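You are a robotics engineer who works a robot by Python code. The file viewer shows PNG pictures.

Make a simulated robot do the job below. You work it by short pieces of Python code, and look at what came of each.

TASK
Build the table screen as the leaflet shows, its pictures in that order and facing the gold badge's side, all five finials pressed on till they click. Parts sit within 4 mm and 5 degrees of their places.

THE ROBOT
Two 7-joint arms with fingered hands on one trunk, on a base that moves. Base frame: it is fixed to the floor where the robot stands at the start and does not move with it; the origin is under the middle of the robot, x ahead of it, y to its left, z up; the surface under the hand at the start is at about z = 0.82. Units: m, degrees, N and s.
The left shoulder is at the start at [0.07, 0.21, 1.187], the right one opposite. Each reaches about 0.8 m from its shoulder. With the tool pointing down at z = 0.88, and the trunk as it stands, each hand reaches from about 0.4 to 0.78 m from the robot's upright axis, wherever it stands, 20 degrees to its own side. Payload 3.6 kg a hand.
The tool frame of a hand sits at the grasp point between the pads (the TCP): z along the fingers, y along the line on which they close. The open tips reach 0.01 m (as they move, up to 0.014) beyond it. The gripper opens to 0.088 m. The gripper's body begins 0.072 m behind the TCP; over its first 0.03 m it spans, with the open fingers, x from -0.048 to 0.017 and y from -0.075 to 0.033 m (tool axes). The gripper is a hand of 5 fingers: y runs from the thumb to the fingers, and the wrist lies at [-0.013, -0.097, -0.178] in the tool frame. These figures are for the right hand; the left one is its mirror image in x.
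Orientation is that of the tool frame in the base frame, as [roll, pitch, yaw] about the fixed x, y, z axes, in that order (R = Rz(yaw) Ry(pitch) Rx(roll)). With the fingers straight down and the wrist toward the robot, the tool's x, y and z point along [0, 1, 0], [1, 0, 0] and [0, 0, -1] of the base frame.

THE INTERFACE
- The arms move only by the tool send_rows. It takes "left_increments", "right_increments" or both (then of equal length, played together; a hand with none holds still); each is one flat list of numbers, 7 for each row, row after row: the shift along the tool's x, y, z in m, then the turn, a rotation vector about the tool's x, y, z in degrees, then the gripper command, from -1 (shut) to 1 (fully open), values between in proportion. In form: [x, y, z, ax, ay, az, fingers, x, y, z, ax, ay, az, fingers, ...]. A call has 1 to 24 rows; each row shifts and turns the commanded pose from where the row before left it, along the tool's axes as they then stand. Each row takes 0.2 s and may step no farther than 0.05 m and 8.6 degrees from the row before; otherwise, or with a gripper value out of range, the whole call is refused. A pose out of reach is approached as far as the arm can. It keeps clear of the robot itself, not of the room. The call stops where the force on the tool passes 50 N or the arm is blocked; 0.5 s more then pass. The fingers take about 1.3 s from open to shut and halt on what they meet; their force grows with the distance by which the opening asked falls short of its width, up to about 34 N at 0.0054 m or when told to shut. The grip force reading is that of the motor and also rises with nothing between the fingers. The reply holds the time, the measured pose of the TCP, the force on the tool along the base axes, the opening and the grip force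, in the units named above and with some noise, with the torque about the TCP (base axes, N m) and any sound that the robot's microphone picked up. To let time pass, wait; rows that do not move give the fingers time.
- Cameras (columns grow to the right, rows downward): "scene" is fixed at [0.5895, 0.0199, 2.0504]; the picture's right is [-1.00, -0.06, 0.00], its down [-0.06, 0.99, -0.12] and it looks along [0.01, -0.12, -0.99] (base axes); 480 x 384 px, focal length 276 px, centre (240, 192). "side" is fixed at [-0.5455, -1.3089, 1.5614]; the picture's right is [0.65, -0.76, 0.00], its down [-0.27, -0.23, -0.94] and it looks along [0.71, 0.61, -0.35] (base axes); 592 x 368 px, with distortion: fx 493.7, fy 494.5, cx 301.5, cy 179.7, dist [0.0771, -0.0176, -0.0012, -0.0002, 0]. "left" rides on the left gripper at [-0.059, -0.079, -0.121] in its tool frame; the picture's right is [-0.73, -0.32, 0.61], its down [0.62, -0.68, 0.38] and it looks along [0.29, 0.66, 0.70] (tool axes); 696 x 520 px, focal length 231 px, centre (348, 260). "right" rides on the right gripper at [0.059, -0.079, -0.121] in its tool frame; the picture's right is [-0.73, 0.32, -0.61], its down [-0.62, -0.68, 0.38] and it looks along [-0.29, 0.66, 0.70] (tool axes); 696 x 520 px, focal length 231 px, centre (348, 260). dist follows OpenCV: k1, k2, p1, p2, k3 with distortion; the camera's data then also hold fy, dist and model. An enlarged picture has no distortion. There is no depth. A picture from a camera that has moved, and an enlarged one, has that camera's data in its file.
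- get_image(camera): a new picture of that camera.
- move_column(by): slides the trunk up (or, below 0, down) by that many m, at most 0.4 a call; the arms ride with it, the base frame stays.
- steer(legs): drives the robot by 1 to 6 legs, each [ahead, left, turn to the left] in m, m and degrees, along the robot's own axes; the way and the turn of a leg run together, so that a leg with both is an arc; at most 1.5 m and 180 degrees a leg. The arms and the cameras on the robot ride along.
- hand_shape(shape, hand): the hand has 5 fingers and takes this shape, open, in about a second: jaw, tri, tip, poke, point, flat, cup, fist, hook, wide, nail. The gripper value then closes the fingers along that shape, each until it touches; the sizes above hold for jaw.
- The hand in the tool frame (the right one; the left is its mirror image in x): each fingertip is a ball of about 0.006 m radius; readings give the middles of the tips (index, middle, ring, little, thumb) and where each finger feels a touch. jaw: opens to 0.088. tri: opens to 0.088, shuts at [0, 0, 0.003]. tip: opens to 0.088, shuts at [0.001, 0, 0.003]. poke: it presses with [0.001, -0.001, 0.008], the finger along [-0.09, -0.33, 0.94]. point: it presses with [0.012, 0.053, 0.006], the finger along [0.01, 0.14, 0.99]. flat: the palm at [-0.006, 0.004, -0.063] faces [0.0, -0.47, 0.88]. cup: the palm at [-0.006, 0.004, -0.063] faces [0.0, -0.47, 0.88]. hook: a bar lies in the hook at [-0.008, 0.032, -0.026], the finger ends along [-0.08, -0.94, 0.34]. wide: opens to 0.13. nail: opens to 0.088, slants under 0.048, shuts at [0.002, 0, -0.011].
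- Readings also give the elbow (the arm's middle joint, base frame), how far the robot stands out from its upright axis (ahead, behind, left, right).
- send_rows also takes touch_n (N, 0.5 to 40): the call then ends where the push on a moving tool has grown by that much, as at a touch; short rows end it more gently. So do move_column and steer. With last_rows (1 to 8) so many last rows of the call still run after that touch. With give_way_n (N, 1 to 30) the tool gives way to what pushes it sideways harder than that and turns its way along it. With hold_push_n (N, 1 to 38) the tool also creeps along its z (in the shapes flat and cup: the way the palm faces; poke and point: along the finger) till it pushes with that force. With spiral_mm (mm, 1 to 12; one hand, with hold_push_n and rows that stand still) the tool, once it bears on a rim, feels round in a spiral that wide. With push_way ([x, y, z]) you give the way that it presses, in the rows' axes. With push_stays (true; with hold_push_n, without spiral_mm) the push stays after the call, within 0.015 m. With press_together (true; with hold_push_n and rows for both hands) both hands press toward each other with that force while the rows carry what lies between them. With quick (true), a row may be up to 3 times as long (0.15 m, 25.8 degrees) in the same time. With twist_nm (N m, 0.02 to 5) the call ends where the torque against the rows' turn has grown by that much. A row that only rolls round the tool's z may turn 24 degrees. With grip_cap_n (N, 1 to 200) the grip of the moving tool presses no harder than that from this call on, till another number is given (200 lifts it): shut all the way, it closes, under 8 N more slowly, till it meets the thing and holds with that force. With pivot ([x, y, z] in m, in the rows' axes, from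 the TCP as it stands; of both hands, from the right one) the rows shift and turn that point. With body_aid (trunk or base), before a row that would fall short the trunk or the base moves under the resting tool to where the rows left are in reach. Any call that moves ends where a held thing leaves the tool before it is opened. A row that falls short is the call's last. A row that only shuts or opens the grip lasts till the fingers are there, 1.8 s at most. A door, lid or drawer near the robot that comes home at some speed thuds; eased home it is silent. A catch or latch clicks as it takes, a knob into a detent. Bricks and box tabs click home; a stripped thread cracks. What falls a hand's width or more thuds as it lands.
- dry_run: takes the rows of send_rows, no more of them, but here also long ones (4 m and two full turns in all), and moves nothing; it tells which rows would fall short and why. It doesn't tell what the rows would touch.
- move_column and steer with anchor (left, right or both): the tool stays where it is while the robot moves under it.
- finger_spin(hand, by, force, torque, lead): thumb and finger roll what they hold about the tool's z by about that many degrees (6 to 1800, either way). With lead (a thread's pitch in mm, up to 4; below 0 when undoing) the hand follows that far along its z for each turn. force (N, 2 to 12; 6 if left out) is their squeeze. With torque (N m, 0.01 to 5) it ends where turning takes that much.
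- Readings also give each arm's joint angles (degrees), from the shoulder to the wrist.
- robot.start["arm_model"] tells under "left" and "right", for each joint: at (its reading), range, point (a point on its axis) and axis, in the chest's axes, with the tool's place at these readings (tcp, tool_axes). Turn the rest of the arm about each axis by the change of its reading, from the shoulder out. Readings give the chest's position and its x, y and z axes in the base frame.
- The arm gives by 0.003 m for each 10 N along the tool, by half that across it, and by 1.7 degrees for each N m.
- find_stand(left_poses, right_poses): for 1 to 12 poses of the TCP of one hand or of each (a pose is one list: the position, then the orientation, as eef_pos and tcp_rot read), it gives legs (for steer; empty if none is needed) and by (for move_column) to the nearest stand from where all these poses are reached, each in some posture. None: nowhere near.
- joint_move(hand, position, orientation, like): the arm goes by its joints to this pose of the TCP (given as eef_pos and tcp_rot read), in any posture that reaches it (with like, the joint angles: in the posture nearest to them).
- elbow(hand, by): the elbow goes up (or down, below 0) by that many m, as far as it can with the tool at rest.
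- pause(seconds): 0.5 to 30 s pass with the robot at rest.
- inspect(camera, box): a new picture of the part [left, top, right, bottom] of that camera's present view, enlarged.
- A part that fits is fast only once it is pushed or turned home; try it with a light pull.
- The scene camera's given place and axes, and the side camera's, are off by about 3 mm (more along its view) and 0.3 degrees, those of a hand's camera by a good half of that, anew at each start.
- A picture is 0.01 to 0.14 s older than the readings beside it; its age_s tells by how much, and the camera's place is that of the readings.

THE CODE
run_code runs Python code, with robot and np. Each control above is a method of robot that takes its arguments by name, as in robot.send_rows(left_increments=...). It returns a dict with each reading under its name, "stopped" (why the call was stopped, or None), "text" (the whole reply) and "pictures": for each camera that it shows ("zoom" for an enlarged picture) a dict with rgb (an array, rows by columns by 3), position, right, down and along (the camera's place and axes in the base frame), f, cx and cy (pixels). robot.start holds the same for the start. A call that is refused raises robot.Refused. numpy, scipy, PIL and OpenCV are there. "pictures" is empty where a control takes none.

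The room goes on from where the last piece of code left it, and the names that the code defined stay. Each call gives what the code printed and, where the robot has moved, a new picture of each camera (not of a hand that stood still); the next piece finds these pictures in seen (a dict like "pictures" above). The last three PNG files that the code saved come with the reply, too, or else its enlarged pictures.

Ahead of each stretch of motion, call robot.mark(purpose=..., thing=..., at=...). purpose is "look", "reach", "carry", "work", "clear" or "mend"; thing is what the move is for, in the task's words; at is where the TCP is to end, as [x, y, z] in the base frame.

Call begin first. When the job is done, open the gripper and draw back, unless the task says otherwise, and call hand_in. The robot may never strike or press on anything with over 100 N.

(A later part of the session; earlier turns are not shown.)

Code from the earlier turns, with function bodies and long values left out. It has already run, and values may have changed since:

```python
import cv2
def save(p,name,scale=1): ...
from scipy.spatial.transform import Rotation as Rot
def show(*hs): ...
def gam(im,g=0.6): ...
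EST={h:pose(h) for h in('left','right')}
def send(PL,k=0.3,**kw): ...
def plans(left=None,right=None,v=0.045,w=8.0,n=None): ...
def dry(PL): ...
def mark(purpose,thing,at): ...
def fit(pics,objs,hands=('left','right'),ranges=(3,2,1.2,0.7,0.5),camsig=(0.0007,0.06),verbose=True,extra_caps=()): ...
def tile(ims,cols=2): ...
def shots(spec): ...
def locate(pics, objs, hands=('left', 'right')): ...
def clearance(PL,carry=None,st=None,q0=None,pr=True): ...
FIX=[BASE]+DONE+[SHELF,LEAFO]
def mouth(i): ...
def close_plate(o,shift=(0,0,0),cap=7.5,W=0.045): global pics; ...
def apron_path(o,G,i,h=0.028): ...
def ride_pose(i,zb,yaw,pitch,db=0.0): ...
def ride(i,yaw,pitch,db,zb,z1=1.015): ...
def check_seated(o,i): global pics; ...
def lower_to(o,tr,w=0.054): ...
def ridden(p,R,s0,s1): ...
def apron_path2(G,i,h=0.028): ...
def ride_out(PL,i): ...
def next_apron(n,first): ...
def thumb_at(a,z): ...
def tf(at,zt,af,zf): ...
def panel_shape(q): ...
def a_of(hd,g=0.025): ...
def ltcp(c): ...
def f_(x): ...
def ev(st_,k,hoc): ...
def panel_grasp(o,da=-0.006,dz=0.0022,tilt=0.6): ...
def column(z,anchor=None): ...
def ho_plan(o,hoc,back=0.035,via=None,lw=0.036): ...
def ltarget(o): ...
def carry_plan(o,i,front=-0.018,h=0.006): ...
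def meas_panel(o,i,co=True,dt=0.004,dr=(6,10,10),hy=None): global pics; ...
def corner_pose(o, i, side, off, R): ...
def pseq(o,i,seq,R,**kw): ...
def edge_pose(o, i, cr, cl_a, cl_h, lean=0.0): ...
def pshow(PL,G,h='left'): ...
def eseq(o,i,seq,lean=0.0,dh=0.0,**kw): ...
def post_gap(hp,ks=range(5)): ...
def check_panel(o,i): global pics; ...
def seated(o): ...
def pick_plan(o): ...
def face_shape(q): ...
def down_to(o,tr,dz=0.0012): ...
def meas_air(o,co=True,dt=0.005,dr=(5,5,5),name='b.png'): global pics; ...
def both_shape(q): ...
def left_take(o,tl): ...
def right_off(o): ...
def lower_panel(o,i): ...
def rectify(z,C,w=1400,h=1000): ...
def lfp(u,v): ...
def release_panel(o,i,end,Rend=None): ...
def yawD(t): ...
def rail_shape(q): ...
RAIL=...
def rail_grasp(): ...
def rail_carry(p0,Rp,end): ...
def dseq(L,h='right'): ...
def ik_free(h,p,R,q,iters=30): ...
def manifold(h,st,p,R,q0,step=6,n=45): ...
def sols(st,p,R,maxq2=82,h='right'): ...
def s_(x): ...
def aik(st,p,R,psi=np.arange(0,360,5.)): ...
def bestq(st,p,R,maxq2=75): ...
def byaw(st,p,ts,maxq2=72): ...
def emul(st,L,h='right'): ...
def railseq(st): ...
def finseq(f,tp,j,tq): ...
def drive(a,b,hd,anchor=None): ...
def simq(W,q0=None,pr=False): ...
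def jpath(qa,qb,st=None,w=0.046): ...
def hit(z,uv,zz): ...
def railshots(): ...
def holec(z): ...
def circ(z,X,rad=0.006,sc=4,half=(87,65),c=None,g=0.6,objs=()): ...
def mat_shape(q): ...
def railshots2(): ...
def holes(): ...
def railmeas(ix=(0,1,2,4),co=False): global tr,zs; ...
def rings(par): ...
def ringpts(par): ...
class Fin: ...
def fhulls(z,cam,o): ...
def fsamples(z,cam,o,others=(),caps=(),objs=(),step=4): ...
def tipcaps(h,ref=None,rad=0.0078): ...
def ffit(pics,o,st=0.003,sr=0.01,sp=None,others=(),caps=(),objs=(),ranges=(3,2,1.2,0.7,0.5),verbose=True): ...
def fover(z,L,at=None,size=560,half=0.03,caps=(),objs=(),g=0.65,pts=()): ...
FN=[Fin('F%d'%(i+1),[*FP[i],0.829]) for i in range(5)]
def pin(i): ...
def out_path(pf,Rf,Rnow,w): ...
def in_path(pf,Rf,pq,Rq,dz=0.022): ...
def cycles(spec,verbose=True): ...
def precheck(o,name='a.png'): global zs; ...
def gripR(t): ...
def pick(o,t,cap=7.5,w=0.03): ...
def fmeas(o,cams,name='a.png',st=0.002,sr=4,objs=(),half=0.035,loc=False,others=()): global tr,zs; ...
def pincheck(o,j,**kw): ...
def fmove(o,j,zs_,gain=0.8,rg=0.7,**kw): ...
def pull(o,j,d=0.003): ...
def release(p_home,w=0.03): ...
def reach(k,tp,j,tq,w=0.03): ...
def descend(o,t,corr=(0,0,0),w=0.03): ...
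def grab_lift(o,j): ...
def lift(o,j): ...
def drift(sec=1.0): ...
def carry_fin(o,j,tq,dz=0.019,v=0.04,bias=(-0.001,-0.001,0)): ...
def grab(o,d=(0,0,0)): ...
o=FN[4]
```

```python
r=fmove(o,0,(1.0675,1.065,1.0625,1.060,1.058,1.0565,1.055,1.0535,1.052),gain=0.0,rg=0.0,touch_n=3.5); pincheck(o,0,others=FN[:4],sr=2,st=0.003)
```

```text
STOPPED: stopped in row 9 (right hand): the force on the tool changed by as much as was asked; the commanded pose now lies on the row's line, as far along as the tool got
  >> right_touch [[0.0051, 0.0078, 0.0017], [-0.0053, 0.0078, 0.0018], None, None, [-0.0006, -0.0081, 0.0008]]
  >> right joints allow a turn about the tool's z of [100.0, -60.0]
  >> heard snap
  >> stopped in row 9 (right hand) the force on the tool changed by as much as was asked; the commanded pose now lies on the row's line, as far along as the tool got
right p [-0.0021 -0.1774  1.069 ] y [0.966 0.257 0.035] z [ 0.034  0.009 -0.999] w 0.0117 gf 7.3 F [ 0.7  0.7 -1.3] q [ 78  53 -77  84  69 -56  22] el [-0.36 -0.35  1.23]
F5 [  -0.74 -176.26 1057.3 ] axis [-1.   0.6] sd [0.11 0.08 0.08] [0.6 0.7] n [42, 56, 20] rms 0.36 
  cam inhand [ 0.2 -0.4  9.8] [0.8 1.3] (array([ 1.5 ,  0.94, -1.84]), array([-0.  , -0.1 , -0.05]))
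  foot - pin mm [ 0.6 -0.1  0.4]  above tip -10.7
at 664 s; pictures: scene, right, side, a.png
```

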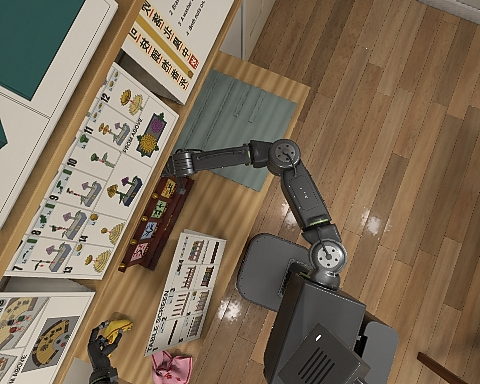

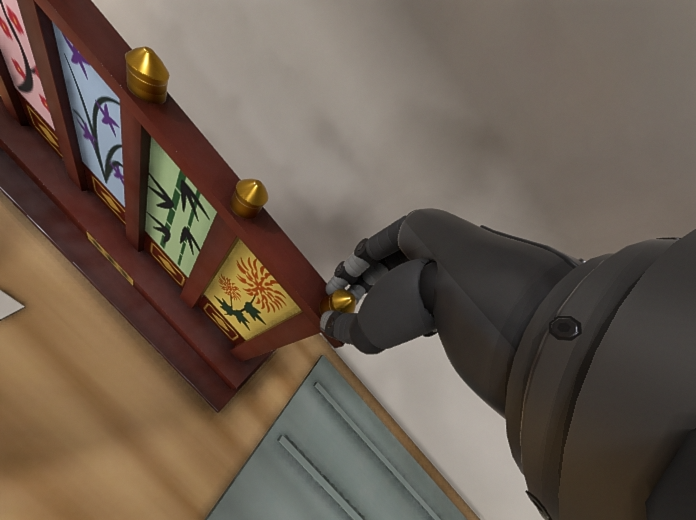

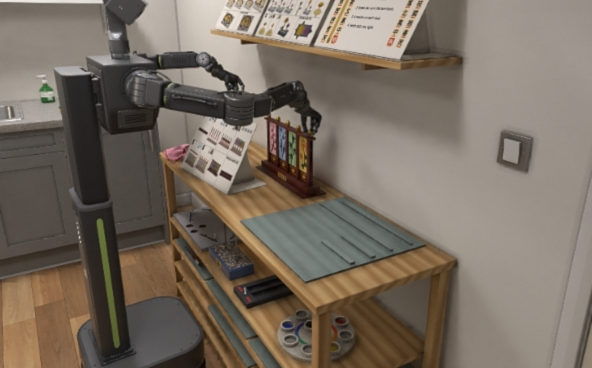

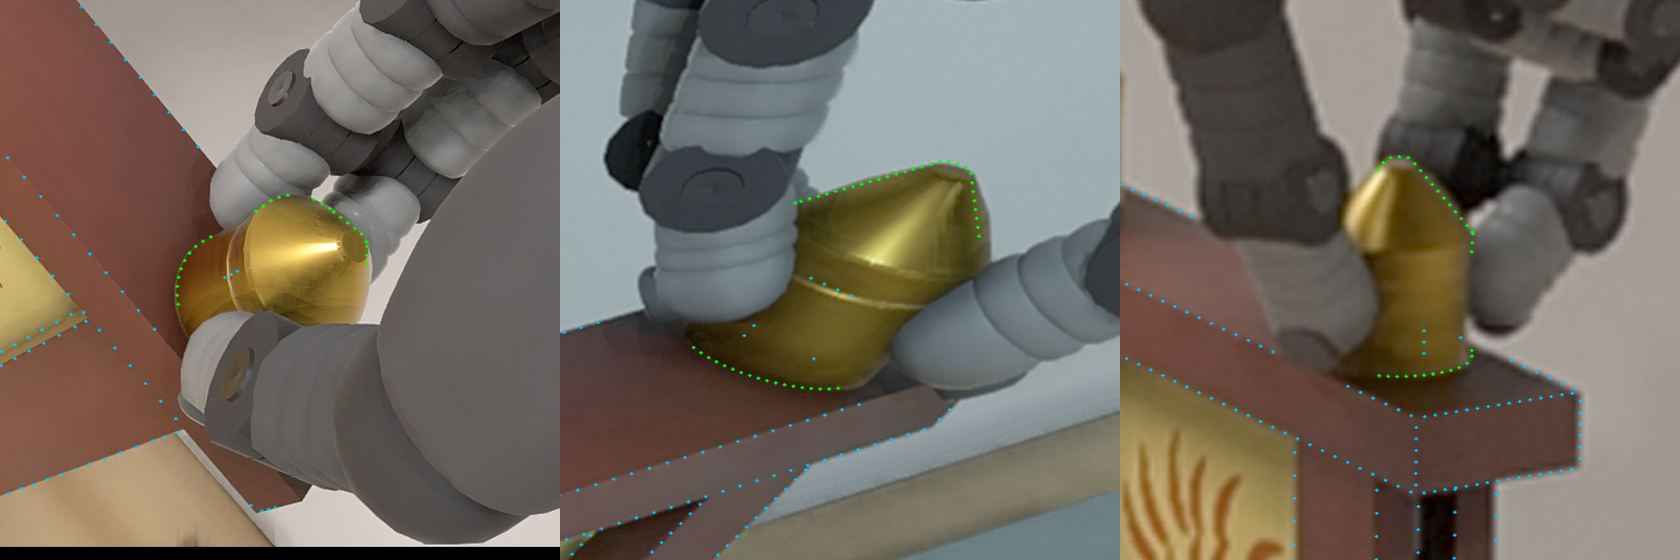

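```python
p_home=pull(o,0,d=0.0025)
```

```text
>> left_mean force [-0.18, 0.02, 0.24]
  >> right_mean force [0.01, 0.35, -3.13]
  >> right_touch [[0.0044, 0.0071, 0.0011], [-0.0052, 0.0076, 0.002], None, None, [-0.0006, -0.0077, 0.0006]]
  >> right joints allow a turn about the tool's z of [100.0, -60.0]
right p [-0.0019 -0.1773  1.0707] y [0.966 0.257 0.037] z [ 0.036  0.008 -0.999] w 0.0117 gf 8.1 F [-0.4  1.6 -2.1] q [ 78  53 -77  84  69 -56  22] el [-0.36 -0.35  1.24]
at 665 s; pictures: scene, side, a.png
```

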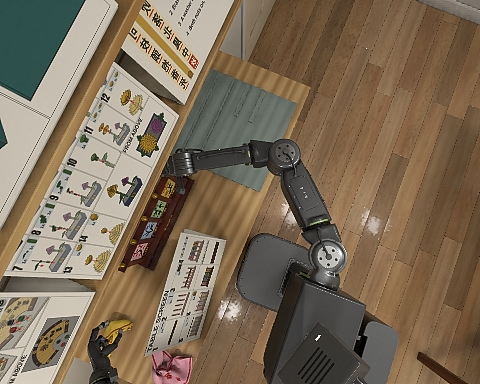

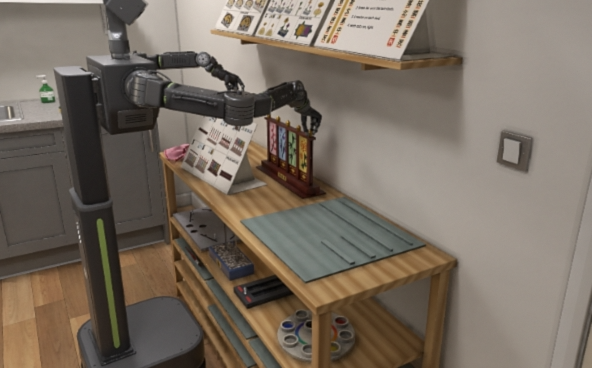

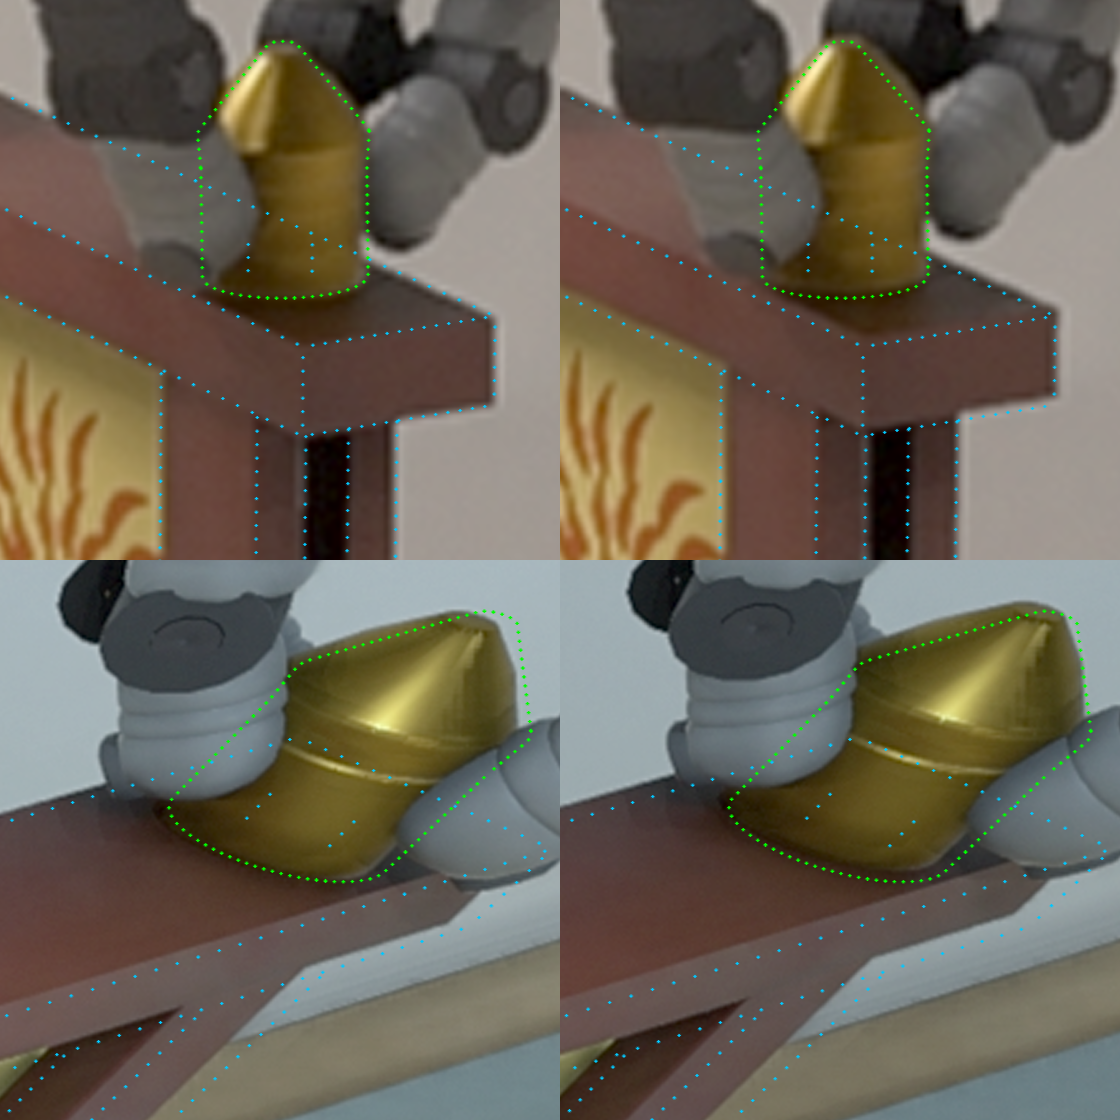

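```python
release(p_home-[0,0,0.001]); o.p=pin(0); o.R=np.eye(3)
p,R=EST['right']; end=np.array([-0.17,-0.25,1.07])
WR=[(p+[0,0,0.036],None,None),(p+[-0.05,-0.025,0.045],None,0.05),(end,R,0.088)]; WL=[(np.array([-0.115,0.375,1.165]),None,0.088)]
PL=plans(left=WL,right=WR,v=0.035); t=dry(PL); print(t); res,_=clearance(PL); assert t.startswith('every') and res['Lleaf'][0]>0.02 and res['Lshelf'][0]>0.015
mark('clear','table screen',end); send(PL,grip_cap_n=200); show()
```

```text
>> right_touch [[0.005, 0.0071, 0.003], [-0.0049, 0.0081, 0.0035], None, None, [-0.0002, -0.0085, 0.0009]]
  >> right joints allow a turn about the tool's z of [100.0, -60.0]
  >> left_mean force [0.0, 0.05, 0.13]
  >> right_mean force [-0.09, 0.21, 0.69]
  >> right joints allow a turn about the tool's z of [100.0, -60.0]
every row is in reach
n 8 {'Ljm': (29, 7), 'Rjm': (23, 2), 'Rpost': (14, 0)} {'left': [73, 70, -64, 97, 102, -52, 31], 'right': [71, 87, -76, 119, 71, -50, 26]}
  >> left joints allow a turn about the tool's z of [70.0, -100.0]
  >> right joints allow a turn about the tool's z of [40.0, -80.0]
left p [-0.115   0.3726  1.1664] y [ 1.     0.001 -0.001] z [-0.001 -0.616 -0.788] w 0.0831 gf 0.0 F [-0.7  0.1  0.1] q [ 87  72 -81  98 108 -47  30] el [-0.49  0.58  1.27]
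right p [-0.1694 -0.2507  1.0706] y [0.965 0.259 0.037] z [ 0.036  0.008 -0.999] w 0.0868 gf 0.2 F [ 0.4 -0.4  0.7] q [ 70  88 -74 121  70 -50  27] el [-0.52 -0.44  1.27]
at 670 s; pictures: scene, right, left, side
```

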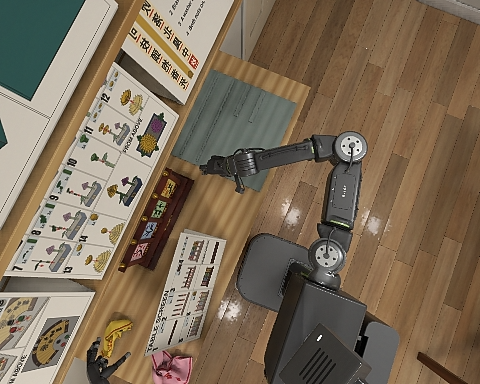

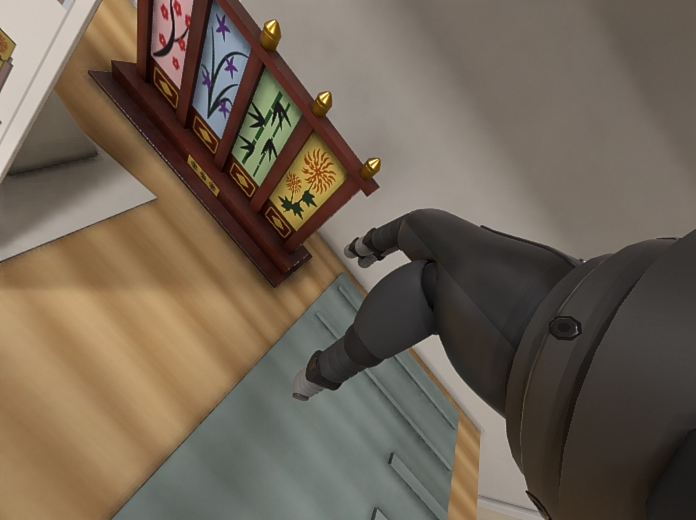

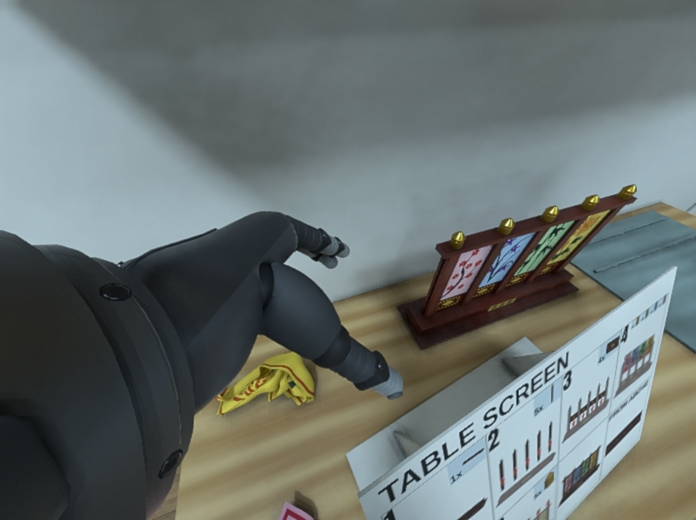

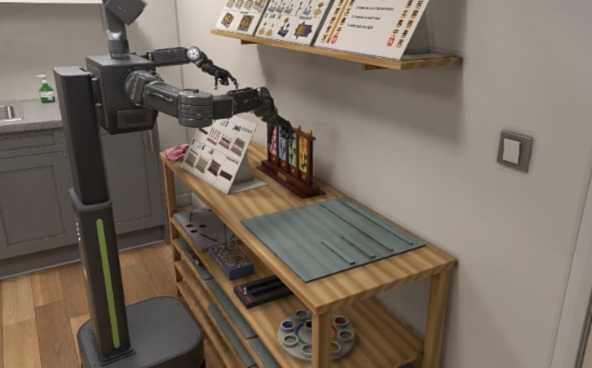

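```python
zs=shots([('right',[0,-0.03,0.98],2.0),('left',[0,0.03,0.97],2.6),('left',[0,0.13,1.02],6),('left',[0,-0.1,1.02],6),('scene',[0,0.09,1.0],6),('scene',[0,-0.09,1.0],6),('side',[0,-0.1,1.0],6),('side',[0,0.0,0.9],6)])
locate(zs,FIX)
parts=[f for f in FIX if f.name not in('base','shelf','leaf')]; old={id(f):(f.p.copy(),f.R.copy()) for f in parts}
for f in parts: f.st=0.0015; f.sr=0.7; f.sp=None
fit(zs,FIX,ranges=(2.5,1.5,0.8,0.5),verbose=False)
for f in parts:
    print(f.name,'moved mm',((f.p-old[id(f)][0])*1000).round(1),'deg',np.degrees(Rot.from_matrix(f.R@old[id(f)][1].T).as_rotvec()).round(1),'z',round(f.p[2]*1000,1)); f.st=None
for k,j in enumerate((4,3,2,1,0)):
    f=FN[k]; ffit(zs,f,st=0.0015,sr=2,others=FN,objs=[RAIL],verbose=False,ranges=(1.5,1,0.6)); print(f.name,'off seat mm',((f.p-pin(j))*1000).round(1),'tilt',np.degrees(f.R[:2,2]).round(1))
C=[[-0.004,0.24,1.11],[-0.004,-0.24,1.11],[-0.004,-0.24,0.82],[-0.004,0.24,0.82]]
zl=shots([('left',[0,0.0,0.96],2.2)])[0]; save(gam(rectify(zl,C,1200,725),0.7),'a.png')
z=shots([('scene',[-0.26,0.17,0.93],5)])[0]; save(cv2.resize(cv2.rotate(z['rgb'],cv2.ROTATE_90_CLOCKWISE),None,fx=2.2,fy=2.2,interpolation=cv2.INTER_CUBIC),'b.png')
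s0=robot.start['pictures']; s1=robot.get_image(camera='scene')['pictures']['scene']; s2=robot.get_image(camera='side')['pictures']['side']
save(cv2.resize(tile([s0['scene']['rgb'],s1['rgb'],s0['side']['rgb'],s2['rgb']]),None,fx=1.5,fy=1.5,interpolation=cv2.INTER_CUBIC),'c.png')
```

```text
post5 moved mm [0.1 0.2 0.1] deg [ 0.1  0.  -0.3] z 857.2
post4 moved mm [-0.1  0.3  0.1] deg [ 0.  -0.   0.7] z 857.2
post3 moved mm [0.  0.3 0.1] deg [ 0.1 -0.1 -0.5] z 857.2
post2 moved mm [-0.2  0.1  0.1] deg [ 0.  -0.   1.7] z 857.2
post5 moved mm [-0.2 -0.1  0.1] deg [0.1 0.  0.3] z 857.3
NR moved mm [-0.1 -0.1  0.2] deg [-0.1  0.3 -0.2] z 879.3
FR moved mm [-0.  -1.6  0. ] deg [-0.2  0.  -0.4] z 879.4
FL moved mm [ 0.3  0.4 -0. ] deg [-0.2 -0.6  0.1] z 879.3
NL moved mm [-0.2  0.6  0.3] deg [ 0.1  0.  -0.2] z 879.6
blue moved mm [-0. -0.  0.] deg [-0.1  0.   0.1] z 973.2
yellow moved mm [-0.2  0.   0.1] deg [-0.1  0.  -0.1] z 973.4
green moved mm [-0.2  0.   0.1] deg [ 0.1  0.  -0.4] z 973.2
pink moved mm [ 0.1  0.  -0.2] deg [-0. -0.  0.] z 973.0
rail moved mm [0.  0.3 0.1] deg [-0.   0.2 -0. ] z 1052.0
F1 off seat mm [-0.3  0.1  1.1] tilt [-0.4  0.4]
F2 off seat mm [ 0.  -0.   0.7] tilt [-0.3  0.3]
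F3 off seat mm [-0.  -0.2  0.5] tilt [ 0.7 -0.5]
F4 off seat mm [ 0.3 -0.1  0.7] tilt [-0.4  0.1]
F5 off seat mm [0.5 0.  0.7] tilt [-1.   0.2]
at 670 s; pictures: a.png, b.png, c.png
```

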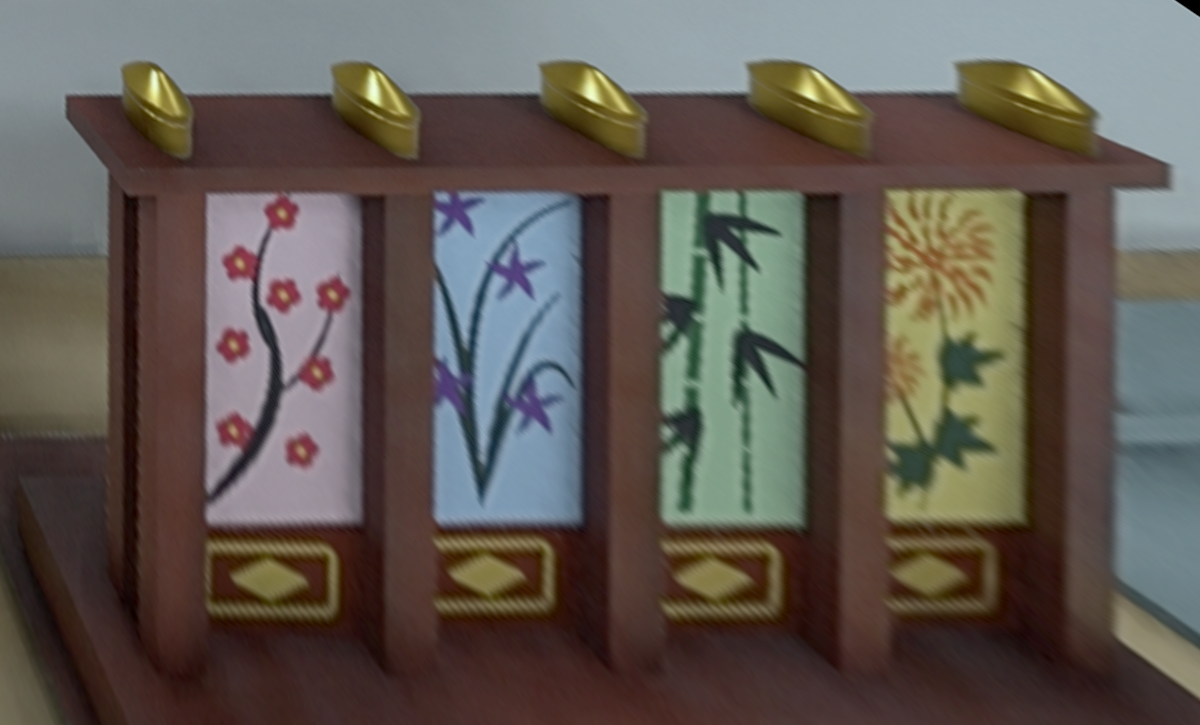

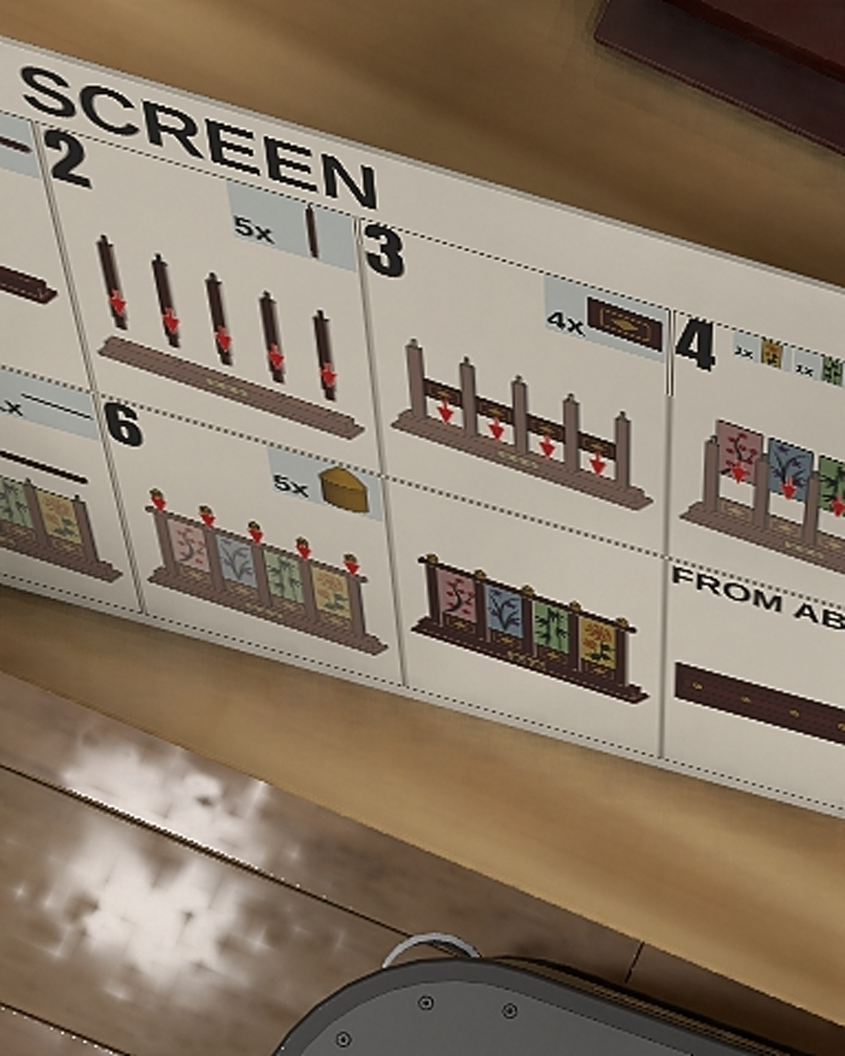

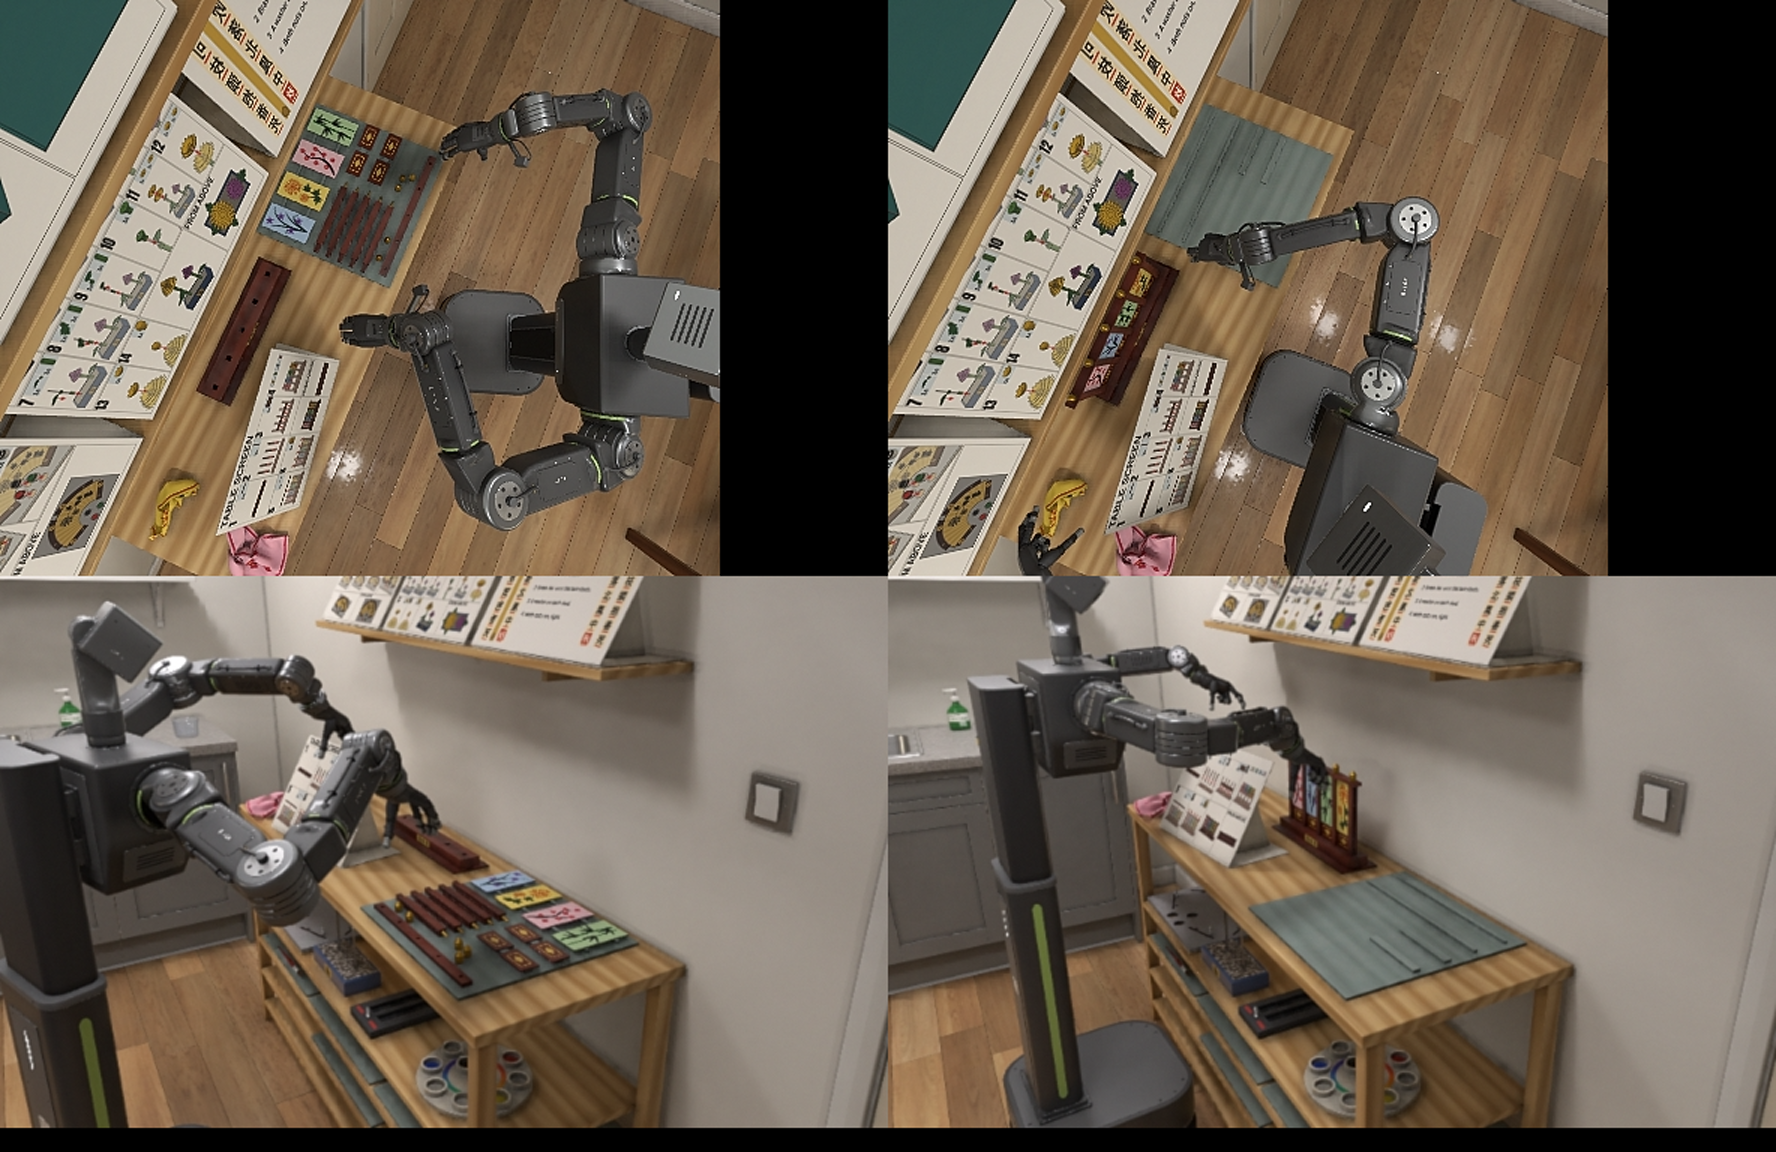

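```python
bays=np.array([-0.132,-0.044,0.044,0.132])
for f in parts:
    if f.name.startswith('post'): ref=np.round(f.p[1]/0.088)*0.088
    elif f.name=='rail': ref=0
    else: ref=bays[np.argmin(abs(bays-f.p[1]))]
    ang=np.degrees(np.arccos(np.clip(abs(f.R).max(0),0,1))).max()
    print(f.name,'across',round((f.p[0]+0.0016)*1000,1),'along',round((f.p[1]-ref)*1000,1),'tilt',round(ang,1))
```

```text
post5 across -0.1 along 0.0 tilt 0.2
post4 across -0.5 along -0.1 tilt 0.6
post3 across -0.2 along -0.2 tilt 0.3
post2 across -0.1 along -0.2 tilt 2.0
post5 across -0.0 along -0.3 tilt 1.2
NR across 0.5 along -1.0 tilt 0.4
FR across -0.2 along -0.8 tilt 0.4
FL across 0.6 along 0.3 tilt 0.5
NL across -0.6 along 0.5 tilt 0.9
blue across -0.3 along -0.6 tilt 0.3
yellow across -0.2 along -0.4 tilt 0.2
green across -0.4 along -0.9 tilt 0.2
pink across -0.1 along -0.2 tilt 0.6
rail across 0.6 along 0.5 tilt 0.1
at 670 s; pictures: none, as the robot has not moved
```

Request:
hand_in()

```text
Handed in.
```

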